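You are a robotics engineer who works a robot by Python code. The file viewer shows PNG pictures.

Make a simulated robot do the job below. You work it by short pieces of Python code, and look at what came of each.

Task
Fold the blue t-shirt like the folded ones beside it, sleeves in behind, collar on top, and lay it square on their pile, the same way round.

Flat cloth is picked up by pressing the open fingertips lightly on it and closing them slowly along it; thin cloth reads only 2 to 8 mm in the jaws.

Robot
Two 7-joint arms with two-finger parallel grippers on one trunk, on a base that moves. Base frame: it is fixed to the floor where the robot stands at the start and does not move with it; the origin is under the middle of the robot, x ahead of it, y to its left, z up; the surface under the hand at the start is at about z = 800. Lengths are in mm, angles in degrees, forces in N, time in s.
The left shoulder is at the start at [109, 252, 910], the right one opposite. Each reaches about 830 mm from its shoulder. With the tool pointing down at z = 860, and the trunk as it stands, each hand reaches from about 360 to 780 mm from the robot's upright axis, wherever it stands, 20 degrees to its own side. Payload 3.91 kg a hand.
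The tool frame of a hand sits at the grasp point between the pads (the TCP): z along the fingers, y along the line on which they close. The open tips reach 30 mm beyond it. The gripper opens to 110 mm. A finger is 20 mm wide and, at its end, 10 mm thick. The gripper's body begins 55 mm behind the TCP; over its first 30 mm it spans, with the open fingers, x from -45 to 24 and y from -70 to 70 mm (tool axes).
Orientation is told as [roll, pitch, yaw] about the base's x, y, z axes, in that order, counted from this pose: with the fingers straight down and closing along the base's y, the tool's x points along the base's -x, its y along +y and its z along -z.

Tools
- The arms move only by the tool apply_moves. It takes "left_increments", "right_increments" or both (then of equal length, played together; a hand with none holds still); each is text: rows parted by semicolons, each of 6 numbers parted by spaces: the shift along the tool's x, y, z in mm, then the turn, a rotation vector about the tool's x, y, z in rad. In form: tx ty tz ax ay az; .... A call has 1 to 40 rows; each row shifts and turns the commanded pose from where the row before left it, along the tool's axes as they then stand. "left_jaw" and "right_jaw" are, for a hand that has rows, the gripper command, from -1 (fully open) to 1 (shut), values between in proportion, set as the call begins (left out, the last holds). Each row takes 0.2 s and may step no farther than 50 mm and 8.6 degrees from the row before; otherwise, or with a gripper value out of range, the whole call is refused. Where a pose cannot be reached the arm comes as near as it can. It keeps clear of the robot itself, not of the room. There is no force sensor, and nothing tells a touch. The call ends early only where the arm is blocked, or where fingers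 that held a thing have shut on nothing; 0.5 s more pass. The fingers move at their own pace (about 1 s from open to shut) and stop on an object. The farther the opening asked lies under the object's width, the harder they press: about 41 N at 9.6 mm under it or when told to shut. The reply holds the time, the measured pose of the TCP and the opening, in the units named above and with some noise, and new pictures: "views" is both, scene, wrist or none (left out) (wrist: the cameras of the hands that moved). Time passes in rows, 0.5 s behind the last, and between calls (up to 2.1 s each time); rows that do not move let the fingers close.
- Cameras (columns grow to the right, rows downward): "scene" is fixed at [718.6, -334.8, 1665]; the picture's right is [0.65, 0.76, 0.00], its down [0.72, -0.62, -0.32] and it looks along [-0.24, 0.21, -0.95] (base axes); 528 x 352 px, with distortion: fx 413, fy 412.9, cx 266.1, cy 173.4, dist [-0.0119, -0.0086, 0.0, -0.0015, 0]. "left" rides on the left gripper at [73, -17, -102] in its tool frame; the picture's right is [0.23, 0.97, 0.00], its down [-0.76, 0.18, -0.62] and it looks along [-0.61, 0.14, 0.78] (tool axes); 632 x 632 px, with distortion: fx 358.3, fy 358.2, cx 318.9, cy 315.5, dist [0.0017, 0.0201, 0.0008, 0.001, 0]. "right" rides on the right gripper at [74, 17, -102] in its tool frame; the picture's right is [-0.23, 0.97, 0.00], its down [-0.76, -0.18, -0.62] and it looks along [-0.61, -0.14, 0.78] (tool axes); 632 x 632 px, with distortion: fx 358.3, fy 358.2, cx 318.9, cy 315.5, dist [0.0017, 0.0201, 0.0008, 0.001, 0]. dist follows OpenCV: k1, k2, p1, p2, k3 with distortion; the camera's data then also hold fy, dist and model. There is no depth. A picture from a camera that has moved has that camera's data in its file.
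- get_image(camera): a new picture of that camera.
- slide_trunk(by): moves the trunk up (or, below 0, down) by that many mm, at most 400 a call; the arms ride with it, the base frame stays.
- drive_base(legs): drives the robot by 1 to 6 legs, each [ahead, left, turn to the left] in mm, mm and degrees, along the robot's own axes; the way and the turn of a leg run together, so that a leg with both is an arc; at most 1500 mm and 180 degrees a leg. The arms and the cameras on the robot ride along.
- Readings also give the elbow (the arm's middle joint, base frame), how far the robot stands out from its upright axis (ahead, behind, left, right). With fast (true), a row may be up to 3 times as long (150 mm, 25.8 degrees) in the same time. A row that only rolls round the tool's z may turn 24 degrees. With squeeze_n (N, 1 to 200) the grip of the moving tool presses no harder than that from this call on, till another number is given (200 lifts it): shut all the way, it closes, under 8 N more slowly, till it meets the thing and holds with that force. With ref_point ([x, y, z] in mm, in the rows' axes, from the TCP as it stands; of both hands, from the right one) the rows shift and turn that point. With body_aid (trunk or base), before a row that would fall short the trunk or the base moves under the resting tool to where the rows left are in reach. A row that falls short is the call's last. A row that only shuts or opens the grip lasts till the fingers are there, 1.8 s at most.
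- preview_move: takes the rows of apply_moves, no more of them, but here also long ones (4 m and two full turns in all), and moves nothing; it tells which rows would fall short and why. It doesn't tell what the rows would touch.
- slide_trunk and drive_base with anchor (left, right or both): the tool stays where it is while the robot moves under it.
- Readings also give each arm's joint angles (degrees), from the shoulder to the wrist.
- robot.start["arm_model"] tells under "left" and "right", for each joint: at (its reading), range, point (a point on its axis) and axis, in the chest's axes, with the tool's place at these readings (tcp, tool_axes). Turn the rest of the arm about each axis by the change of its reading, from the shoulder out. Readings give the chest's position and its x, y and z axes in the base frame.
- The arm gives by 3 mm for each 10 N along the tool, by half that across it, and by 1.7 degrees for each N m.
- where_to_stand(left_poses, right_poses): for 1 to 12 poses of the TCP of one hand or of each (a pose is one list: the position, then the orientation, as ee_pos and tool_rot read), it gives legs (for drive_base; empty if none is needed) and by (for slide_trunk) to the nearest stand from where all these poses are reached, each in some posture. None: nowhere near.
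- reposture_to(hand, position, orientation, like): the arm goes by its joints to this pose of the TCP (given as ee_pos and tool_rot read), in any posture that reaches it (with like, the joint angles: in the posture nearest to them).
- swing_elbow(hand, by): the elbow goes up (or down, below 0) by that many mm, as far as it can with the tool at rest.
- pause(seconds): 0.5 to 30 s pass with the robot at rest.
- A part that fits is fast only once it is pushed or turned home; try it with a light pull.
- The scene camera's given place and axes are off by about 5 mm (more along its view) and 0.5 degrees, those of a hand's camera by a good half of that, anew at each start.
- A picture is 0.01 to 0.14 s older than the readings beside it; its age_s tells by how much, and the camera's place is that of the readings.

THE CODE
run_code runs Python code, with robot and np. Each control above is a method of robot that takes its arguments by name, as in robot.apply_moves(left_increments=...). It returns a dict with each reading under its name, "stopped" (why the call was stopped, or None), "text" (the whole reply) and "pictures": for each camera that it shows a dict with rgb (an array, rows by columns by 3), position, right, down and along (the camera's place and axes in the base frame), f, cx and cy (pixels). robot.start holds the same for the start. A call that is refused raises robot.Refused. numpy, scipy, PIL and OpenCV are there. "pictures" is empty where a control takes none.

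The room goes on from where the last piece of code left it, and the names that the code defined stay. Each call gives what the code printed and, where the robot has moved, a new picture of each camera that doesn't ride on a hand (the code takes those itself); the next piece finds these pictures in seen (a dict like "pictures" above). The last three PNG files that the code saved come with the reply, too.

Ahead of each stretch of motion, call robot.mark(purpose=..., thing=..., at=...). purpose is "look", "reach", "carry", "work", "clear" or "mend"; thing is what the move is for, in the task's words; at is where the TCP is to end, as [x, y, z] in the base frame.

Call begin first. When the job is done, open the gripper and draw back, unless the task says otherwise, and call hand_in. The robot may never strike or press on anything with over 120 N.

Request:
begin()

```text
The code runs in /workdir/runs/start0.
time_s: 0.0
left_ee_pos: [430.1, 15.6, 1076.5]
left_tool_rot: [-0.4, -0.3, -0.3]
left_width: 109.9
left_joint angles: [167.9, 9.9, -73.9, 78.6, 125.1, -115.2, 82.0]
left_elbow: [368.8, 280.9, 1118.0]
right_ee_pos: [362.5, -336.7, 1053.6]
right_tool_rot: [0.2, -0.4, 0.2]
right_width: 109.9
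right_joint angles: [49.4, 135.8, 25.4, 107.6, 145.3, -101.0, 30.7]
right_elbow: [99.0, -474.9, 1158.8]
trunk travel left (down, up): [-172.0, 343.0]
robot x, y, heading: [-2.1, -2.9, -0.0]
stands out: [480.0, 320.0, 350.0, 560.0]
chest position: [94.1, 0.1, 922.7]
chest axes: [[0.7586, 0.0, -0.6515], [0.0, 1.0, 0.0], [0.6515, 0.0, 0.7586]]
at 0 s; pictures: scene
```

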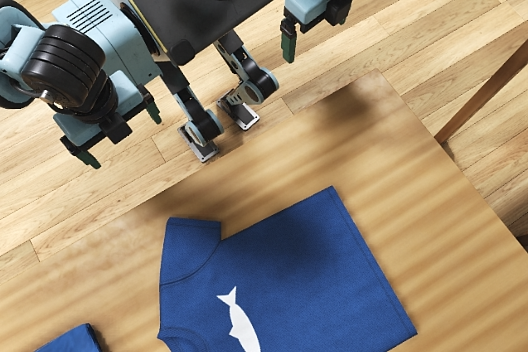

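```python
from PIL import Image
import json
print(robot.start.keys())
for k,v in robot.start.items():
    if k not in('pictures','text'): print(k, v)
P={}
for c in ['scene','left','right']:
    r=robot.get_image(camera=c)
    P[c]=r['pictures'][c]
    print(c,{k:v for k,v in P[c].items() if k!='rgb'})
    im=Image.fromarray(P[c]['rgb'])
    if c=='scene': im=im.resize((1584,1056),Image.LANCZOS)
    im.save(c+'0.png')
```

```text
dict_keys(['stopped', 'text', 'time_s', 'left_ee_pos', 'left_tool_rot', 'left_width', 'left_joint angles', 'left_elbow', 'right_ee_pos', 'right_tool_rot', 'right_width', 'right_joint angles', 'right_elbow', 'trunk travel left (down, up)', 'robot x, y, heading', 'stands out', 'chest position', 'chest axes', 'pictures', 'arm_model'])
stopped None
time_s 0.0
left_ee_pos [430.1, 15.6, 1076.5]
left_tool_rot [-0.4, -0.3, -0.3]
left_width 109.9
left_joint angles [167.9, 9.9, -73.9, 78.6, 125.1, -115.2, 82.0]
left_elbow [368.8, 280.9, 1118.0]
right_ee_pos [362.5, -336.7, 1053.6]
right_tool_rot [0.2, -0.4, 0.2]
right_width 109.9
right_joint angles [49.4, 135.8, 25.4, 107.6, 145.3, -101.0, 30.7]
right_elbow [99.0, -474.9, 1158.8]
trunk travel left (down, up) [-172.0, 343.0]
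robot x, y, heading [-2.1, -2.9, -0.0]
stands out [480.0, 320.0, 350.0, 560.0]
chest position [94.1, 0.1, 922.7]
chest axes [[0.7586, 0.0, -0.6515], [0.0, 1.0, 0.0], [0.6515, 0.0, 0.7586]]
arm_model {'left': {'at': [167.94, 9.91, -73.9, 78.56, 125.07, -115.2, 81.99], 'range': [[-66.0, 170.0], [-23.0, 147.0], [-147.0, 147.0], [2.0, 144.0], [-164.0, 164.0], [-115.0, 115.0], [-172.0, 172.0]], 'point': [[20.0, 182.0, 0.0], [20.0, 252.0, 0.0], [40.6, 269.2, 96.2], [81.4, 280.9, 327.2], [70.1, 203.7, 394.1], [30.2, 17.1, 479.0], [66.2, 16.7, 437.5]], 'axis': [[0.0, -1.0, 0.0], [-0.9779, 0.0, 0.209], [-0.2059, -0.1721, -0.9633], [0.9496, -0.2731, -0.1541], [0.1911, 0.8936, -0.4063], [-0.7491, -0.1347, -0.6486], [-0.6553, 0.007, 0.7554]], 'slides': [False, False, False, False, False, False, False], 'tcp': [154.7, 15.7, 335.5], 'tool_axes': [[-0.7554, 0.0046, -0.6553], [0.008, 1.0, -0.0023], [0.6553, -0.007, -0.7554]]}, 'right': {'at': [49.4, 135.76, 25.43, 107.61, 145.29, -101.04, 30.72], 'range': [[-66.0, 170.0], [-23.0, 147.0], [-147.0, 147.0], [2.0, 144.0], [-164.0, 164.0], [-115.0, 115.0], [-172.0, 172.0]], 'point': [[20.0, -182.0, 0.0], [20.0, -252.0, 0.0], [-34.3, -321.7, 46.5], [-150.2, -475.0, 181.6], [-112.6, -442.5, 271.6], [-6.5, -337.2, 417.4], [29.7, -337.0, 376.0]], 'axis': [[0.0, -1.0, 0.0], [-0.6508, 0.0, -0.7593], [-0.544, -0.6977, 0.4662], [-0.7578, 0.647, 0.084], [0.5079, 0.5042, 0.6984], [0.3899, -0.8575, 0.3356], [0.6567, 0.0034, -0.7542]], 'slides': [False, False, False, False, False, False, False], 'tcp': [118.3, -336.6, 274.2], 'tool_axes': [[-0.7542, -0.0041, -0.6567], [-0.0054, 1.0, -0.0002], [0.6567, 0.0034, -0.7542]]}}
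scene {'position': array([ 718.6, -334.8, 1665. ]), 'right': array([0.6527, 0.7576, 0.    ]), 'down': array([ 0.7177, -0.6183, -0.3204]), 'along': array([-0.2428,  0.2091, -0.9473]), 'f': 413.0, 'cx': 266.1, 'cy': 173.4, 'fy': 412.9, 'dist': array([-0.0119, -0.0086,  0.    , -0.0015,  0.    ]), 'model': 'radial', 'age_s': 0.037}
left {'position': array([ 3.5590e+02, -8.0000e-01,  1.1785e+03]), 'right': array([-0.2239,  0.9746, -0.0086]), 'down': array([0.7591, 0.1799, 0.6255]), 'along': array([ 0.6112,  0.1335, -0.7802]), 'f': 358.3, 'cx': 318.9, 'cy': 315.5, 'fy': 358.2, 'dist': array([0.0017, 0.0201, 0.0008, 0.001 , 0.    ]), 'model': 'radial', 'age_s': 0.038}
right {'position': array([ 289. , -320.2, 1156.2]), 'right': array([0.2219, 0.9751, 0.004 ]), 'down': array([ 0.7583, -0.1751,  0.628 ]), 'along': array([ 0.613 , -0.1363, -0.7782]), 'f': 358.3, 'cx': 318.9, 'cy': 315.5, 'fy': 358.2, 'dist': array([0.0017, 0.0201, 0.0008, 0.001 , 0.    ]), 'model': 'radial', 'age_s': 0.05}
at 0 s; pictures: scene0.png, left0.png, right0.png
```

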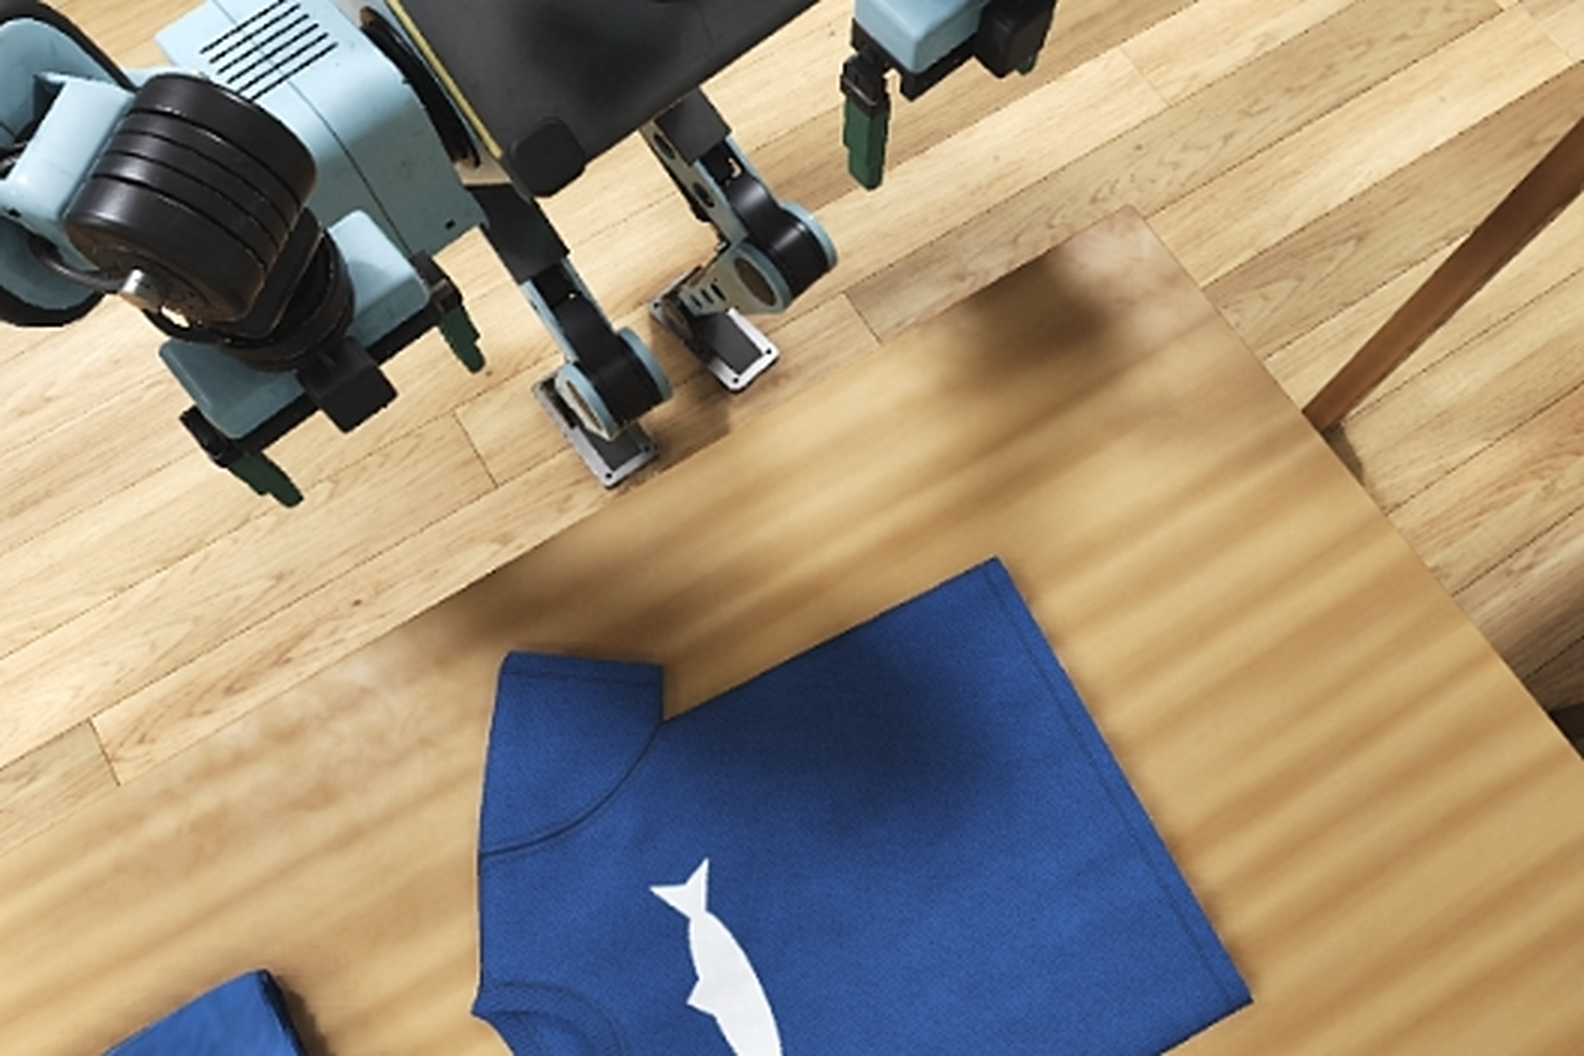

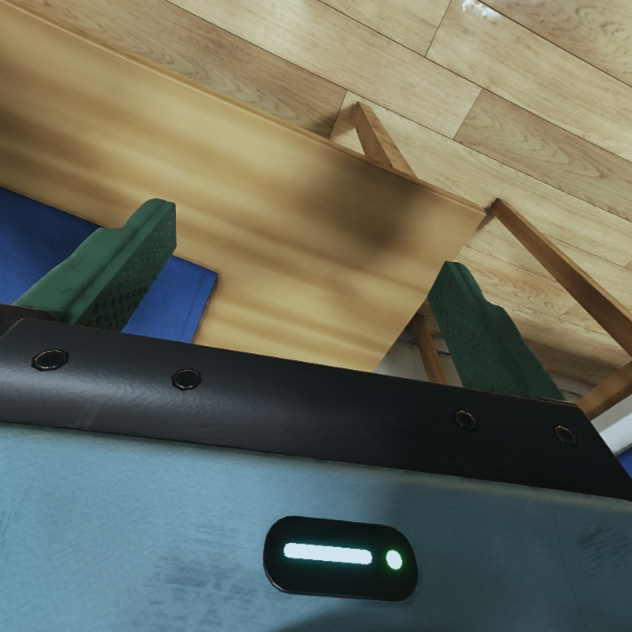

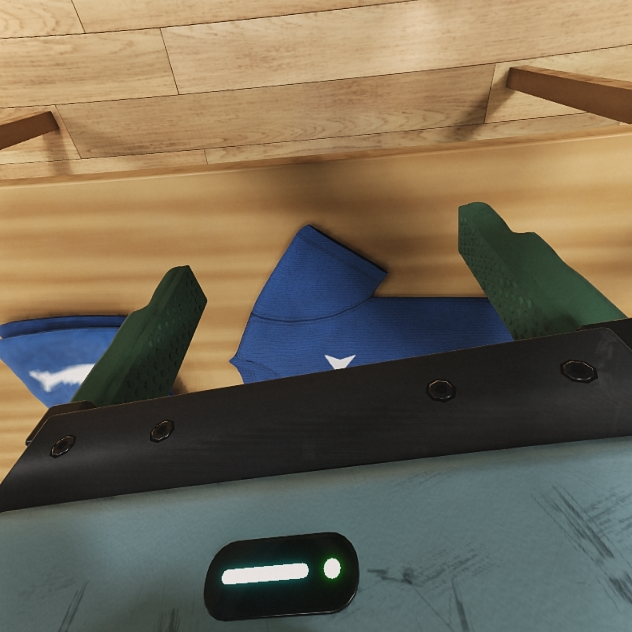

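```python
import cv2
from scipy.spatial.transform import Rotation as Rot
def proj(p,X):
    X=np.asarray(X,float)
    d=X-np.array(p['position'])
    z=d@np.array(p['along']); x=d@np.array(p['right'])/z; y=d@np.array(p['down'])/z
    k1,k2,p1,p2,k3=p['dist']
    r2=x*x+y*y
    rad=1+k1*r2+k2*r2*r2+k3*r2**3
    xd=x*rad+2*p1*x*y+p2*(r2+2*x*x); yd=y*rad+p1*(r2+2*y*y)+2*p2*x*y
    u=p['f']*xd+p['cx']; v=p['fy']*yd+p['cy']
    bad=(z<=1)|(r2>2.5)
    return np.stack([np.where(bad,-1e4,u),np.where(bad,-1e4,v)],-1)
def ray(p,u,v):
    K=np.array([[p['f'],0,p['cx']],[0,p['fy'],p['cy']],[0,0,1]])
    x,y=cv2.undistortPoints(np.array([[[u,v]]],float),K,np.array(p['dist'],float))[0,0]
    d=np.array(p['along'])+x*np.array(p['right'])+y*np.array(p['down'])
    return np.array(p['position'],float),d/np.linalg.norm(d)
def bp(p,u,v,z=800):
    o,d=ray(p,u,v); return o+d*(z-o[2])/d[2]
def tri(*obs):
    A=np.zeros((3,3));b=np.zeros(3);rs=[]
    for p,u,v in obs:
        o,d=ray(p,u,v);M=np.eye(3)-np.outer(d,d);A+=M;b+=M@o;rs.append((o,M))
    X=np.linalg.solve(A,b)
    return X.round(1),[round(float(np.linalg.norm(M@(X-o))),1) for o,M in rs]
def ortho(p,z=800,xr=(250,1050),yr=(-850,350),s=1.0,grid=True,step=100):
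    # picture: up = +x, left=+y
    xs=np.arange(xr[1],xr[0],-1/s); ys=np.arange(yr[1],yr[0],-1/s)
    Y,X=np.meshgrid(ys,xs)
    uv=proj(p,np.stack([X,Y,np.full_like(X,z)],-1)).astype(np.float32)
    im=cv2.remap(p['rgb'],uv[...,0],uv[...,1],cv2.INTER_CUBIC)
    im=np.ascontiguousarray(im)
    if grid:
        ov=im.copy()
        for x in range(int(np.ceil(xr[0]/step)*step),int(xr[1]),step):
            r=int((xr[1]-x)*s);cv2.line(ov,(0,r),(im.shape[1],r),(255,255,255),1);cv2.putText(im,str(x),(2,r-3),0,0.45,(255,0,0),1);cv2.putText(ov,str(x),(2,r-3),0,0.45,(255,0,0),1)
        for y in range(int(np.ceil(yr[0]/step)*step),int(yr[1]),step):
            c=int((yr[1]-y)*s);cv2.line(ov,(c,0),(c,im.shape[0]),(255,255,255),1);cv2.putText(im,str(y),(c+2,12),0,0.45,(255,0,0),1);cv2.putText(ov,str(y),(c+2,12),0,0.45,(255,0,0),1)
        im=cv2.addWeighted(im,0.7,ov,0.3,0)
    return im
def save(im,n): Image.fromarray(im).save(n)
for c in P: save(ortho(P[c]),'o_'+c+'.png')
S=P['scene']
print(tri((S,510/3-.33,652/3-.33),(P['right'],308,225)))
print(tri((S,663/3-.33,666/3-.33),(P['right'],388,273)))
print(tri((S,665/3-.33,720/3-.33),(P['right'],373,296)))
print(tri((S,473/3-.33,1013/3-.33),(P['right'],229,361)))
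print(tri((S,998/3-.33,557/3-.33),(P['left'],217,273)))
print(tri((S,1130/3-.33,204/3-.33),(P['left'],487,211)))
print(tri((S,707/3-.33,858/3-.33),(P['right'],355,355)))
print(tri((S,650/3-.33,887/3-.33),(P['right'],324,355)))
```

```text
(array([ 441.1, -364.2,  812.6]), [0.7, 0.7])
(array([ 518.5, -289.6,  810.6]), [1.2, 1.2])
(array([ 548.5, -311.2,  808.2]), [0.2, 0.2])
(array([ 615.7, -522.9,  806.5]), [1.0, 1.0])
(array([610.3, -64.6, 816. ]), [8.4, 8.4])
(array([468.7, 217.5, 808. ]), [11.1, 11.1])
(array([ 639.3, -347.9,  811. ]), [0.3, 0.3])
(array([ 629. , -388.5,  811.7]), [0.6, 0.6])
at 0 s; pictures: o_scene.png, o_left.png, o_right.png
```

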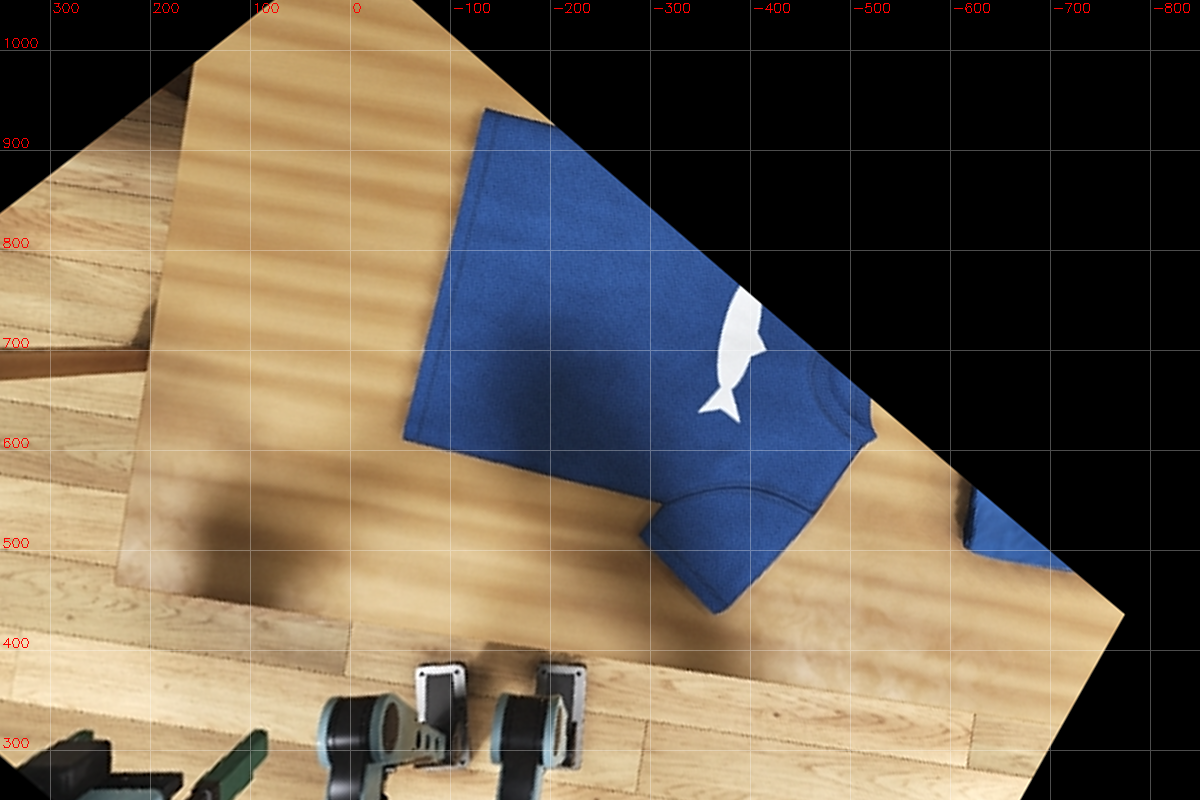

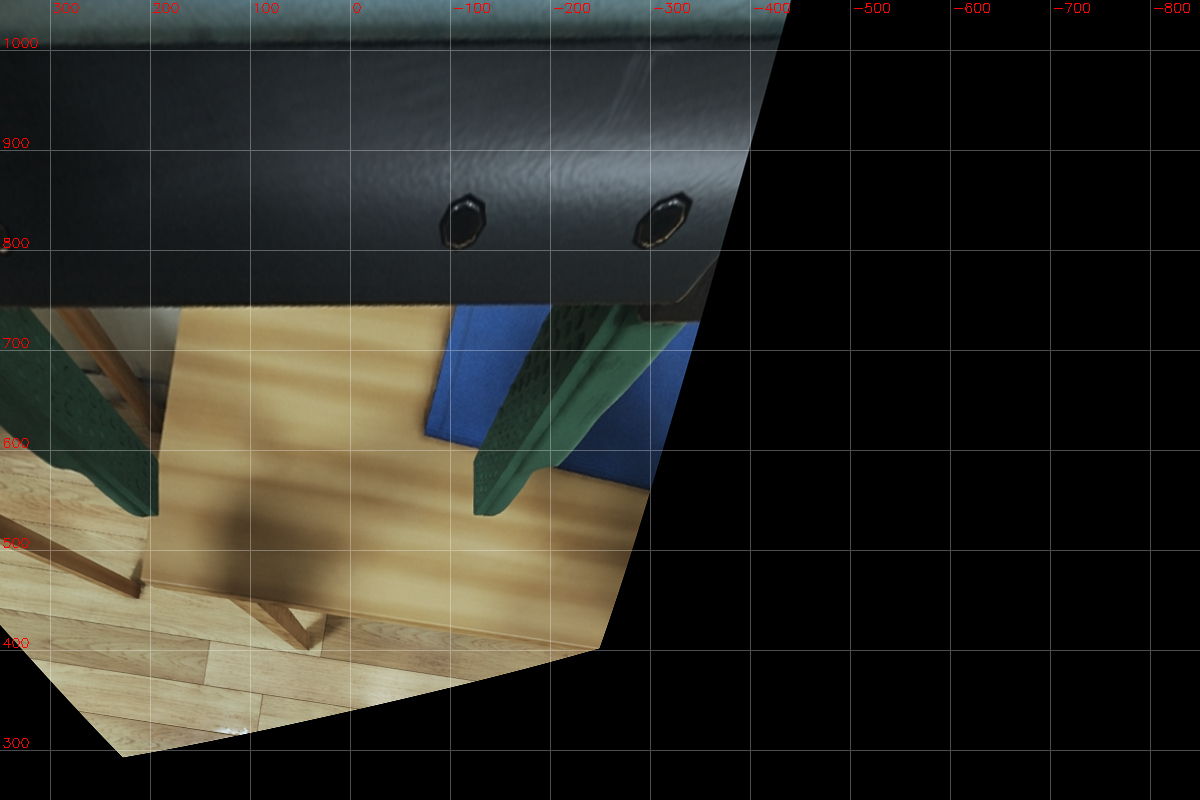

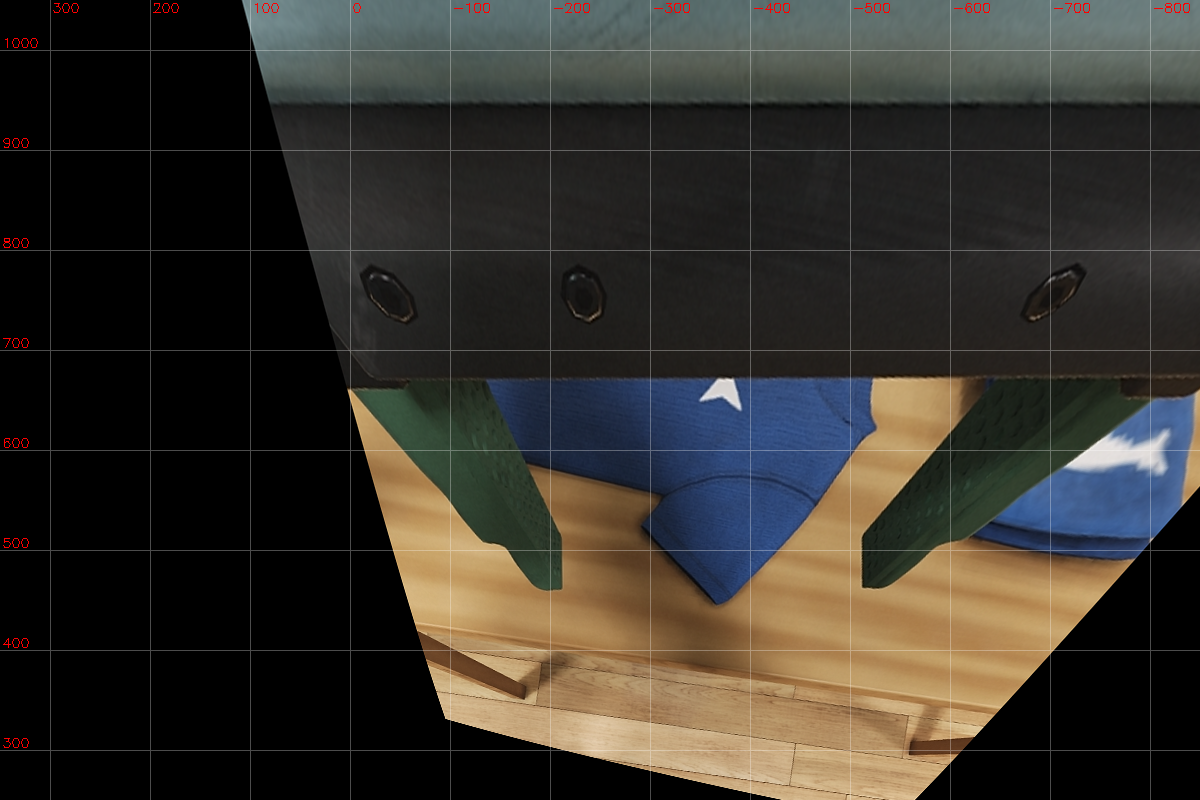

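```python
def sp(u,v,z=803): return bp(S,(u+.5)/3-.5,(v+.5)/3-.5,z).round(1)
pts=dict(hemN=(998,557),hemF=(1253,1000),pitN=(665,720),slvLo=(663,666),slvHi=(508,652),shN=(479,855),neckN=(472,1013),tabL=(1130,204),tabM=(440,602),tabR=(0,853),sideF=(1160,1054))
for k,v in pts.items(): print(k,sp(*v))
print('feet',sp(612,488,20),sp(737,392,20))
for z in (300,400,500): print('knee',z,sp(640,420,z),sp(810,290,z))
for z in (700,800,900,1000,1100): print('trunk edge',z,sp(560,190,z),sp(700,75,z))
def pose(x,y,z,yaw,pitch=0,roll=0): return [x,y,z,roll,pitch,yaw]
L=[pose(675,-100,830,-103),pose(860,-140,830,-103)]
R=[pose(595,-480,830,77),pose(780,-525,830,77)]
r=robot.where_to_stand(left_poses=L,right_poses=R);print(r['text'])
im=Image.fromarray(P['right']['rgb']).crop((0,200,320,440)).resize((1280,960),Image.LANCZOS);im.save('a.png')
```

```text
hemN [612.9 -52.9 803. ]
hemF [ 941.1 -135.3  803. ]
pitN [ 547.4 -310.8  803. ]
slvLo [ 516.7 -288.   803. ]
slvHi [ 437.1 -364.9  803. ]
shN [ 536.8 -462.9  803. ]
neckN [ 614.5 -525.1  803. ]
tabL [467.2 233.9 803. ]
tabM [ 375.6 -380.1  803. ]
tabR [ 324.5 -709.   803. ]
sideF [ 923.9 -204.8  803. ]
feet [  86.6 -140.    20. ] [87.8 89.1 20. ]
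knee 300 [147.6 -94.4 300. ] [147.8 174.5 300. ]
knee 400 [ 189.4 -112.   400. ] [189.6 137.2 400. ]
knee 500 [ 231.3 -129.6  500. ] [231.4  99.9 500. ]
trunk edge 700 [ 90.3 -79.2 700. ] [ 75.8  96.2 700. ]
trunk edge 800 [ 155.4 -105.7  800. ] [142.4  51.6 800. ]
trunk edge 900 [ 220.6 -132.1  900. ] [209.    6.9 900. ]
trunk edge 1000 [ 285.7 -158.6 1000. ] [ 275.7  -37.8 1000. ]
trunk edge 1100 [ 350.8 -185.1 1100. ] [ 342.3  -82.4 1100. ]
legs: [[300.0, -150.0, 0.0], [0.0, 0.0, -15.0]]
by: 100.0
at 0 s; pictures: scene, a.png
```

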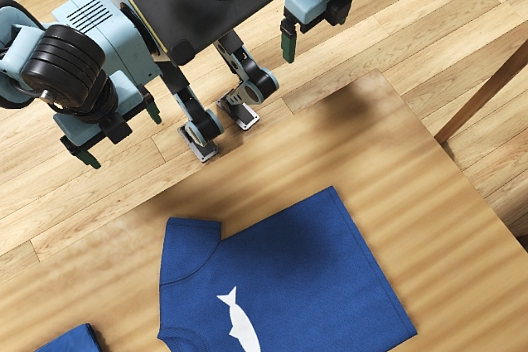

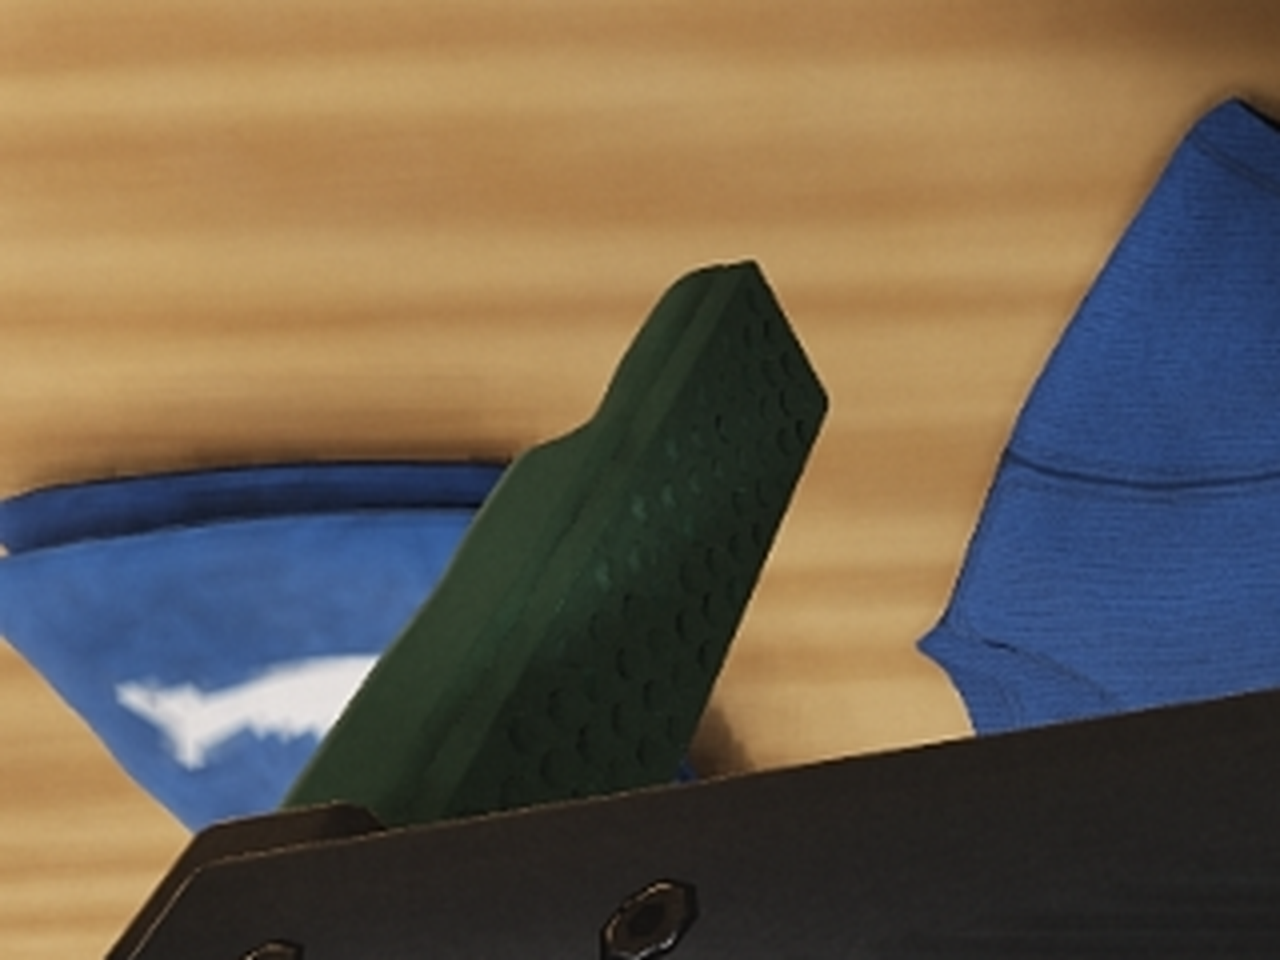

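```python
AM=robot.start['arm_model']
R0=np.array([[-1,0,0],[0,1,0],[0,0,-1.]])
def rpy2R(rpy): return Rot.from_euler('xyz',rpy,degrees=True).as_matrix()@R0
def R2rpy(R): return Rot.from_matrix(R@R0.T).as_euler('xyz',degrees=True)
def fk(hand,q,allp=False):
    m=AM[hand];R=np.eye(3);t=np.zeros(3);ps=[];ax=[]
    for i in range(7):
        a=np.array(m['axis'][i]);a=a/np.linalg.norm(a);p=np.array(m['point'][i])
        ps.append(R@p+t);ax.append(R@a)
        th=np.radians(q[i]-m['at'][i]);K=np.array([[0,-a[2],a[1]],[a[2],0,-a[0]],[-a[1],a[0],0]])
        Ri=np.eye(3)+np.sin(th)*K+(1-np.cos(th))*K@K
        t=R@(p-Ri@p)+t;R=R@Ri
    P_=R@np.array(m['tcp'])+t;RR=R@np.array(m['tool_axes']).T
    return (P_,RR,np.array(ps),np.array(ax)) if allp else (P_,RR)
st=robot.start
C=np.array(st['chest axes']).T;c0=np.array(st['chest position'])
for h in('left','right'):
    p,R,ps,ax=fk(h,st[h+'_joint angles'],True)
    print(h,(C@p+c0).round(1),R2rpy(C@R).round(1));print((ps@C.T+c0).round(0))
    print(np.linalg.norm(np.diff(np.vstack([ps,p]),axis=0),axis=1).round(1))
    p,R,ps,ax=fk(h,[0]*7,True);print(ps.round(0),ax.round(2),p.round(0),R.round(2))
print(bp(P['right'],510,78,0),bp(P['right'],55,120,0),bp(P['left'],358,105,0),bp(P['left'],495,203,0),bp(S,1310/3,420/3,0))
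```

```text
left [ 429.9   15.7 1076.1] [-0.4 -0.2 -0.3]
[[ 109.  182.  910.]
 [ 109.  252.  910.]
 [ 188.  269.  969.]
 [ 369.  281. 1118.]
 [ 404.  204. 1176.]
 [ 429.   17. 1266.]
 [ 429.   17. 1211.]]
[ 70.   99.9 234.9 102.8 208.9  54.9 135. ]
[[  20.  182.    0.]
 [  20.  252.    0.]
 [  20.  252. -100.]
 [  50.  252. -333.]
 [  20.  252. -431.]
 [  20.  252. -640.]
 [  20.  252. -695.]] [[ 0. -1.  0.]
 [ 1.  0. -0.]
 [ 0. -0.  1.]
 [-0. -1. -0.]
 [-0. -0.  1.]
 [-0. -1. -0.]
 [ 0. -0.  1.]] [  20.  252. -830.] [[-1. -0. -0.]
 [-0.  1.  0.]
 [ 0.  0. -1.]]
right [ 362.6 -336.4 1053.6] [ 0.2 -0.4  0.2]
[[ 109. -182.  910.]
 [ 109. -252.  910.]
 [  98. -322.  980.]
 [  98. -475. 1158.]
 [ 186. -442. 1202.]
 [ 361. -337. 1244.]
 [ 362. -337. 1189.]]
[ 70.   99.8 234.9 102.8 208.8  55.  135. ]
[[  20. -182.    0.]
 [  20. -252.    0.]
 [  20. -252. -100.]
 [  50. -252. -333.]
 [  20. -252. -431.]
 [  20. -252. -640.]
 [  20. -252. -695.]] [[ 0. -1.  0.]
 [-1.  0.  0.]
 [-0.  0. -1.]
 [ 0. -1. -0.]
 [-0.  0. -1.]
 [-0. -1. -0.]
 [-0.  0. -1.]] [  20. -252. -830.] [[-1.  0. -0.]
 [ 0.  1.  0.]
 [ 0.  0. -1.]]
[515.02544634 158.73697681   0.        ] [  332.59274979 -1096.33754724     0.        ] [501.3407191  136.48879426   0.        ] [672.98519772 665.42018198   0.        ] [663.75875389 701.71519483   0.        ]
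at 0 s; pictures: none, as the robot has not moved
```

```python
def show(r):
    for k in r:
        if k not in('pictures','text','arm_model'): print(k,r[k])
robot.mark(purpose='reach',thing='blue t-shirt',at=[362,-337,1190])
r=robot.slide_trunk(by=140);show(r);last=r
def pics(cs=('left','right')):
    return {c:robot.get_image(camera=c)['pictures'][c] for c in cs}
P1=pics()
save(P1['right']['rgb'],'r.png');save(ortho(P1['right'],z=805,yr=(-950,250)),'or.png');save(ortho(P1['left'],z=805,yr=(-950,250)),'ol.png')
```

```text
stopped None
time_s 2.3
left_ee_pos [430.2, 15.4, 1216.1]
left_tool_rot [-0.4, -0.2, -0.3]
left_width 109.9
left_joint angles [160.8, 8.5, -77.6, 72.3, 123.4, -115.1, 75.4]
left_elbow [338.0, 271.7, 1259.0]
right_ee_pos [363.0, -336.9, 1192.8]
right_tool_rot [0.2, -0.5, 0.2]
right_width 109.9
right_joint angles [33.9, 134.6, 31.3, 103.2, 142.0, -101.7, 31.7]
right_elbow [100.9, -478.0, 1295.1]
trunk travel left (down, up) [-312.0, 203.0]
robot x, y, heading [-2.0, -2.9, -0.0]
stands out [480.0, 310.0, 340.0, 560.0]
chest position [62.5, -0.1, 1060.4]
chest axes [[0.8385, 0.0001, -0.5449], [0.0, 1.0, 0.0001], [0.5449, -0.0001, 0.8385]]
at 2 s; pictures: scene, r.png, or.png, ol.png
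```

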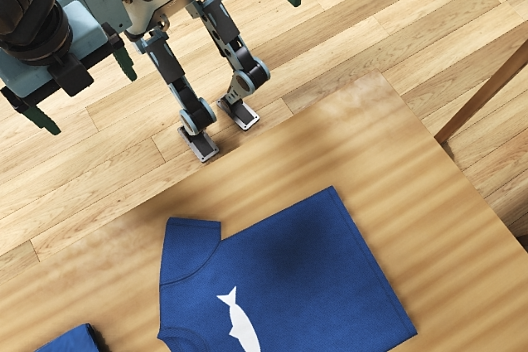

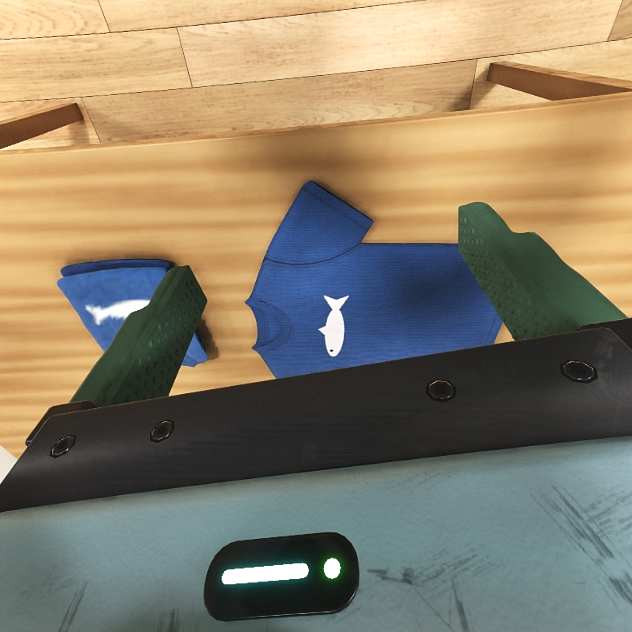

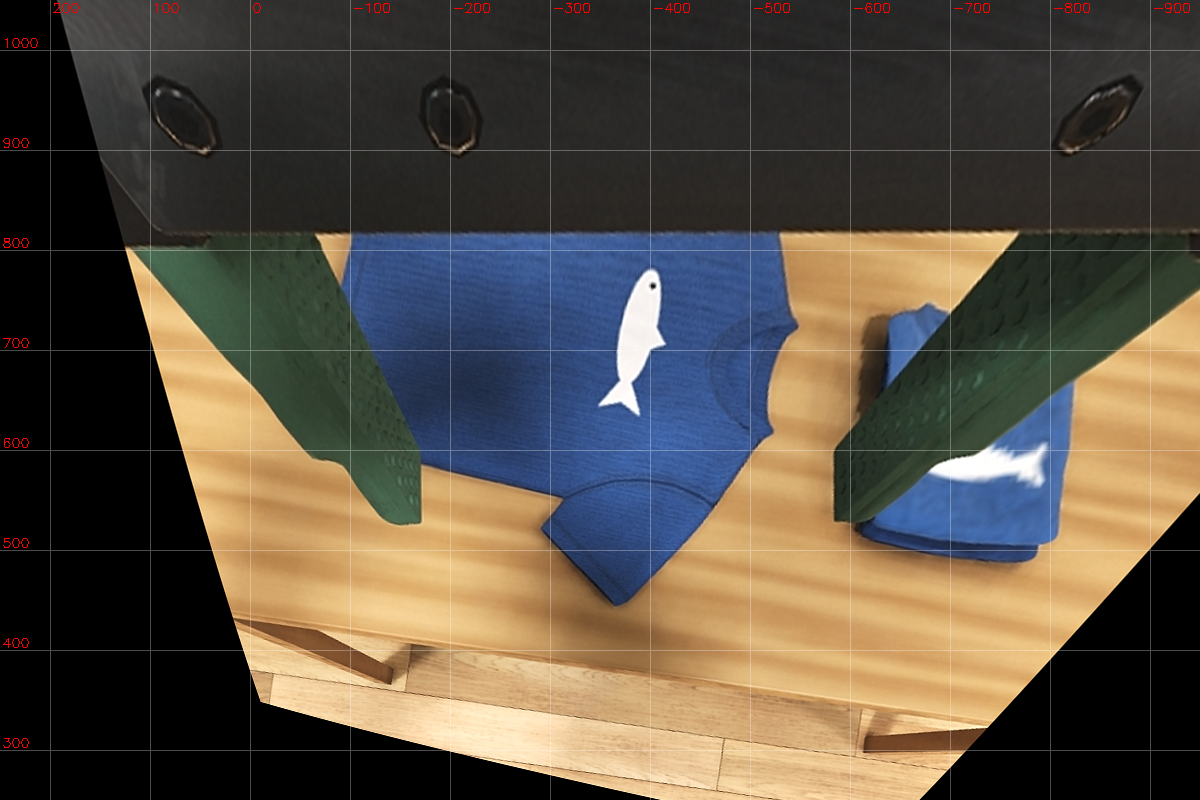

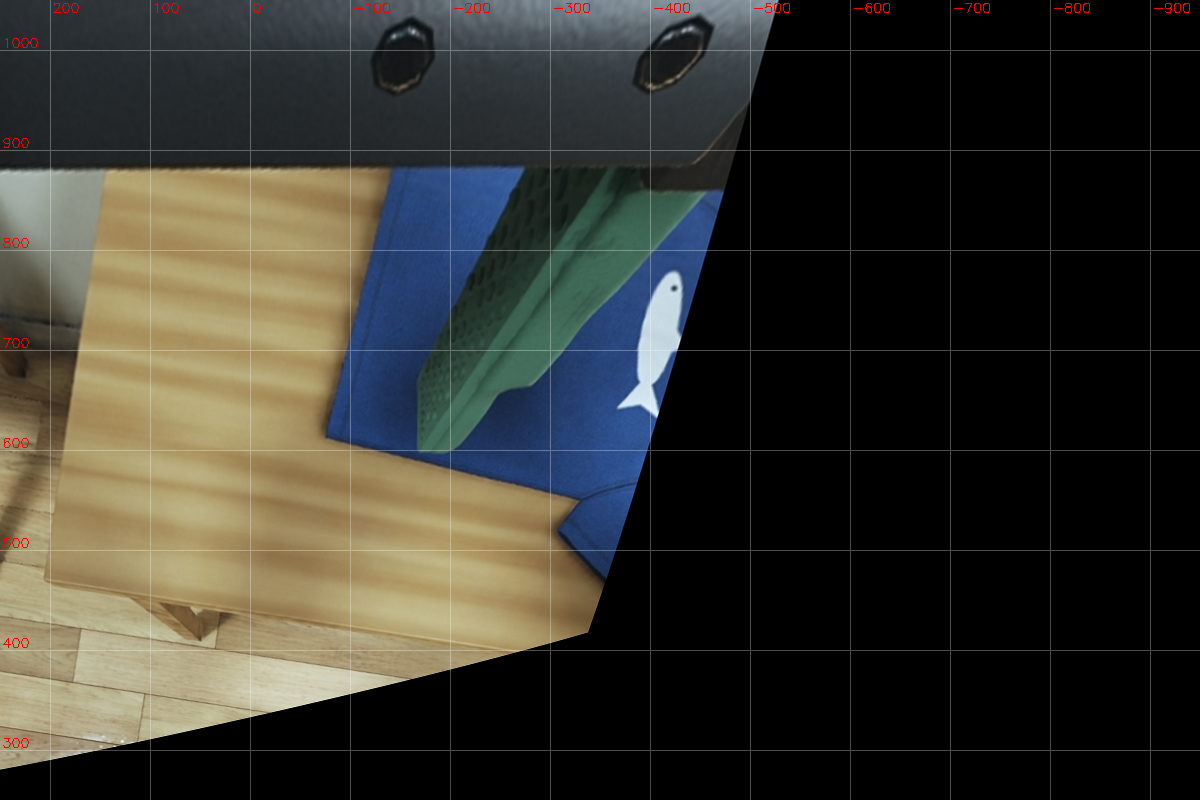

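```python
robot.mark(purpose='reach',thing='blue t-shirt',at=[485,-595,1193])
r=robot.drive_base(legs=[[235,-150,-14]]);show(r);last=r
P2=pics()
save(P2['right']['rgb'],'r.png');save(ortho(P2['right'],z=805,yr=(-950,250)),'or.png');save(ortho(P2['left'],z=805,xr=(350,1150),yr=(-950,250)),'ol.png')
```

```text
stopped None
time_s 4.8
left_ee_pos [635.4, -268.9, 1216.6]
left_tool_rot [-0.4, -0.3, -14.2]
left_width 109.9
left_joint angles [160.8, 8.6, -77.6, 72.3, 123.3, -115.1, 75.4]
left_elbow [608.0, 1.9, 1259.1]
right_ee_pos [484.7, -594.5, 1193.9]
right_tool_rot [0.2, -0.5, -13.7]
right_width 109.9
right_joint angles [33.9, 134.7, 31.3, 103.1, 142.0, -101.8, 31.7]
right_elbow [197.0, -669.1, 1294.9]
trunk travel left (down, up) [-312.0, 203.0]
robot x, y, heading [215.4, -180.0, -14.0]
stands out [480.0, 310.0, 340.0, 560.0]
chest position [274.7, -195.6, 1060.3]
chest axes [[0.814, -0.2024, -0.5445], [0.2412, 0.9705, -0.0002], [0.5285, -0.1312, 0.8388]]
at 5 s; pictures: scene, r.png, or.png, ol.png
```

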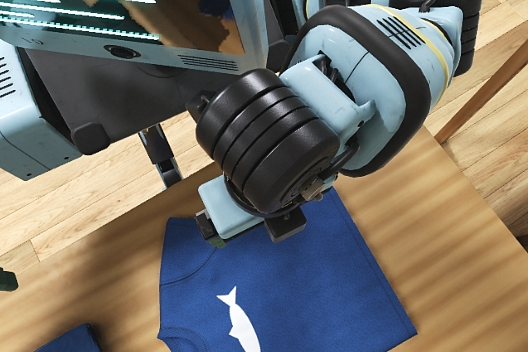

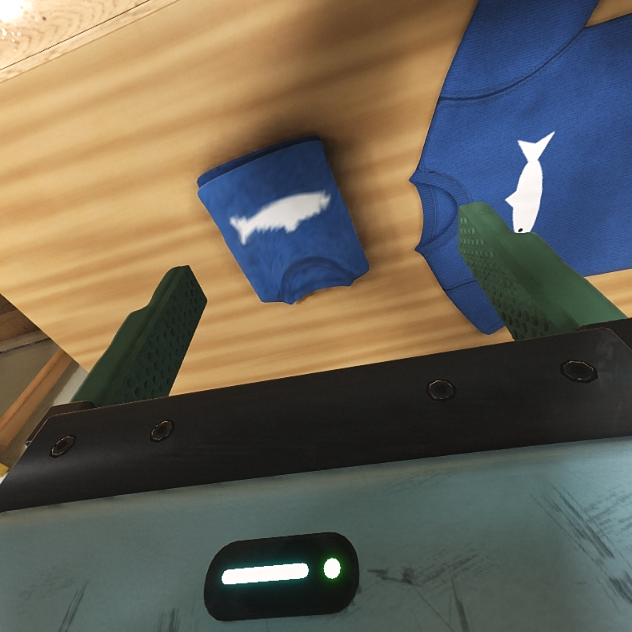

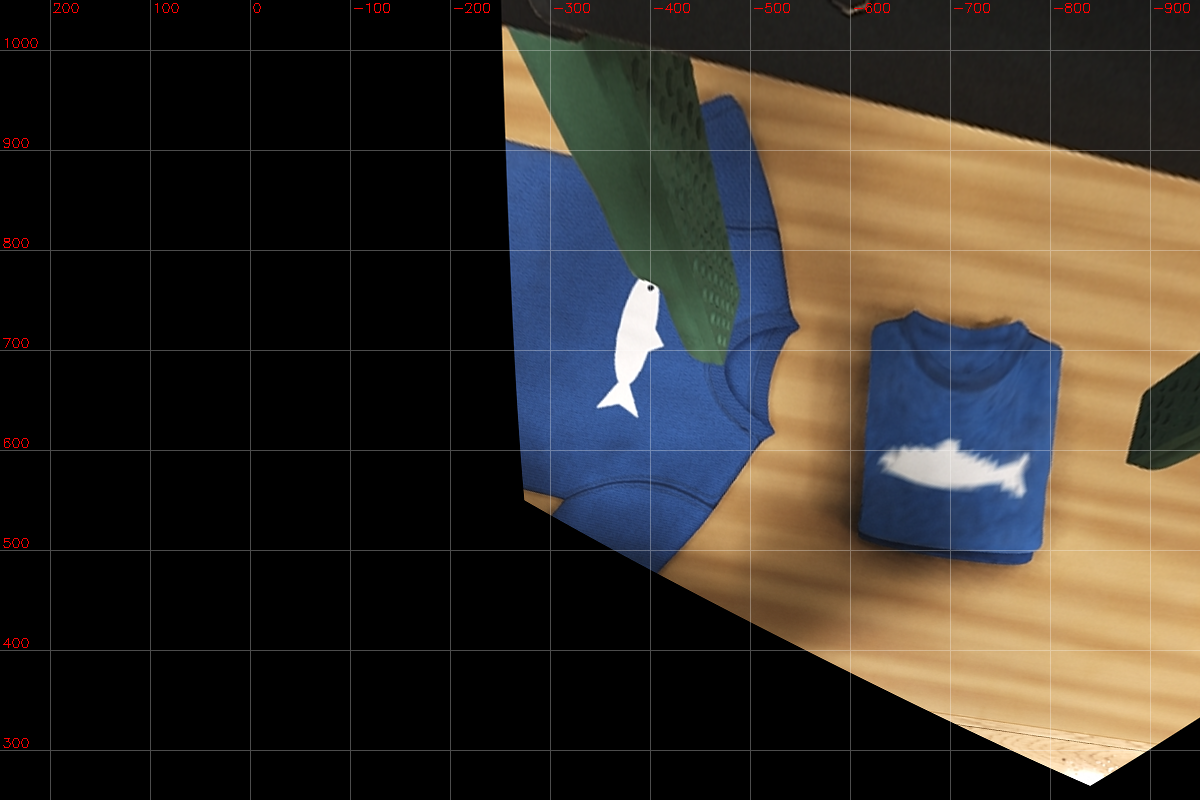

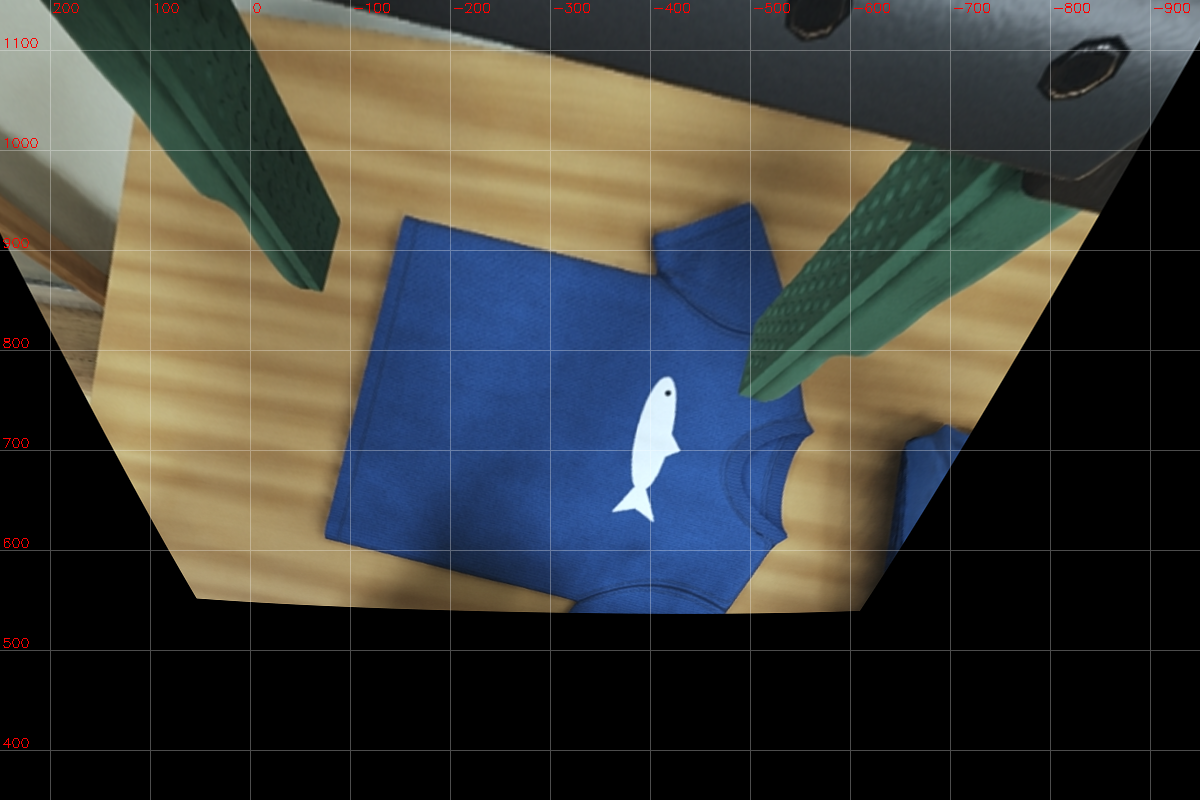

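```python
def crop(p,box,s,n):
    im=Image.fromarray(p['rgb']).crop(box);im=im.resize((im.width*s,im.height*s),Image.BICUBIC);im.save(n)
crop(P2['right'],(180,110,480,320),5,'a.png')
crop(P1['right'],(40,230,370,390),5,'b.png')
def eye(p,guess,z=805):
    u,v=proj(p,[guess[0],guess[1],z]);g=p['rgb'].astype(float).mean(2)
    return u,v
def fish(p,guess,rad=60):
    u,v=proj(p,guess);im=p['rgb'].astype(float)
    m=((im[...,2]>150)&(im[...,0]>130)&(im[...,2]>im[...,0]-15)).astype(np.uint8)
    n,lab,stt,cen=cv2.connectedComponentsWithStats(m)
    best=min([i for i in range(1,n) if stt[i,4]>80],key=lambda i:np.hypot(*(cen[i]-[u,v])))
    return lab==best
for nm,p in [('r1',P1['right']),('r2',P2['right']),('l1',P1['left']),('l2',P2['left'])]:
    m=fish(p,[710,-385,805]);vs,us=np.nonzero(m);print(nm,us.mean(),vs.mean(),len(us))
save(ortho(P2['left'],z=805,xr=(520,980),yr=(-620,-40),s=2.5,step=50),'c.png')
```

```text
r1 333.9664218258132 325.9454354669465 953
r2 528.2518621973929 186.3314711359404 2148
l1 16.190025252525253 231.8080808080808 1584
l2 227.28222222222223 159.6031111111111 2250
at 5 s; pictures: a.png, b.png, c.png
```

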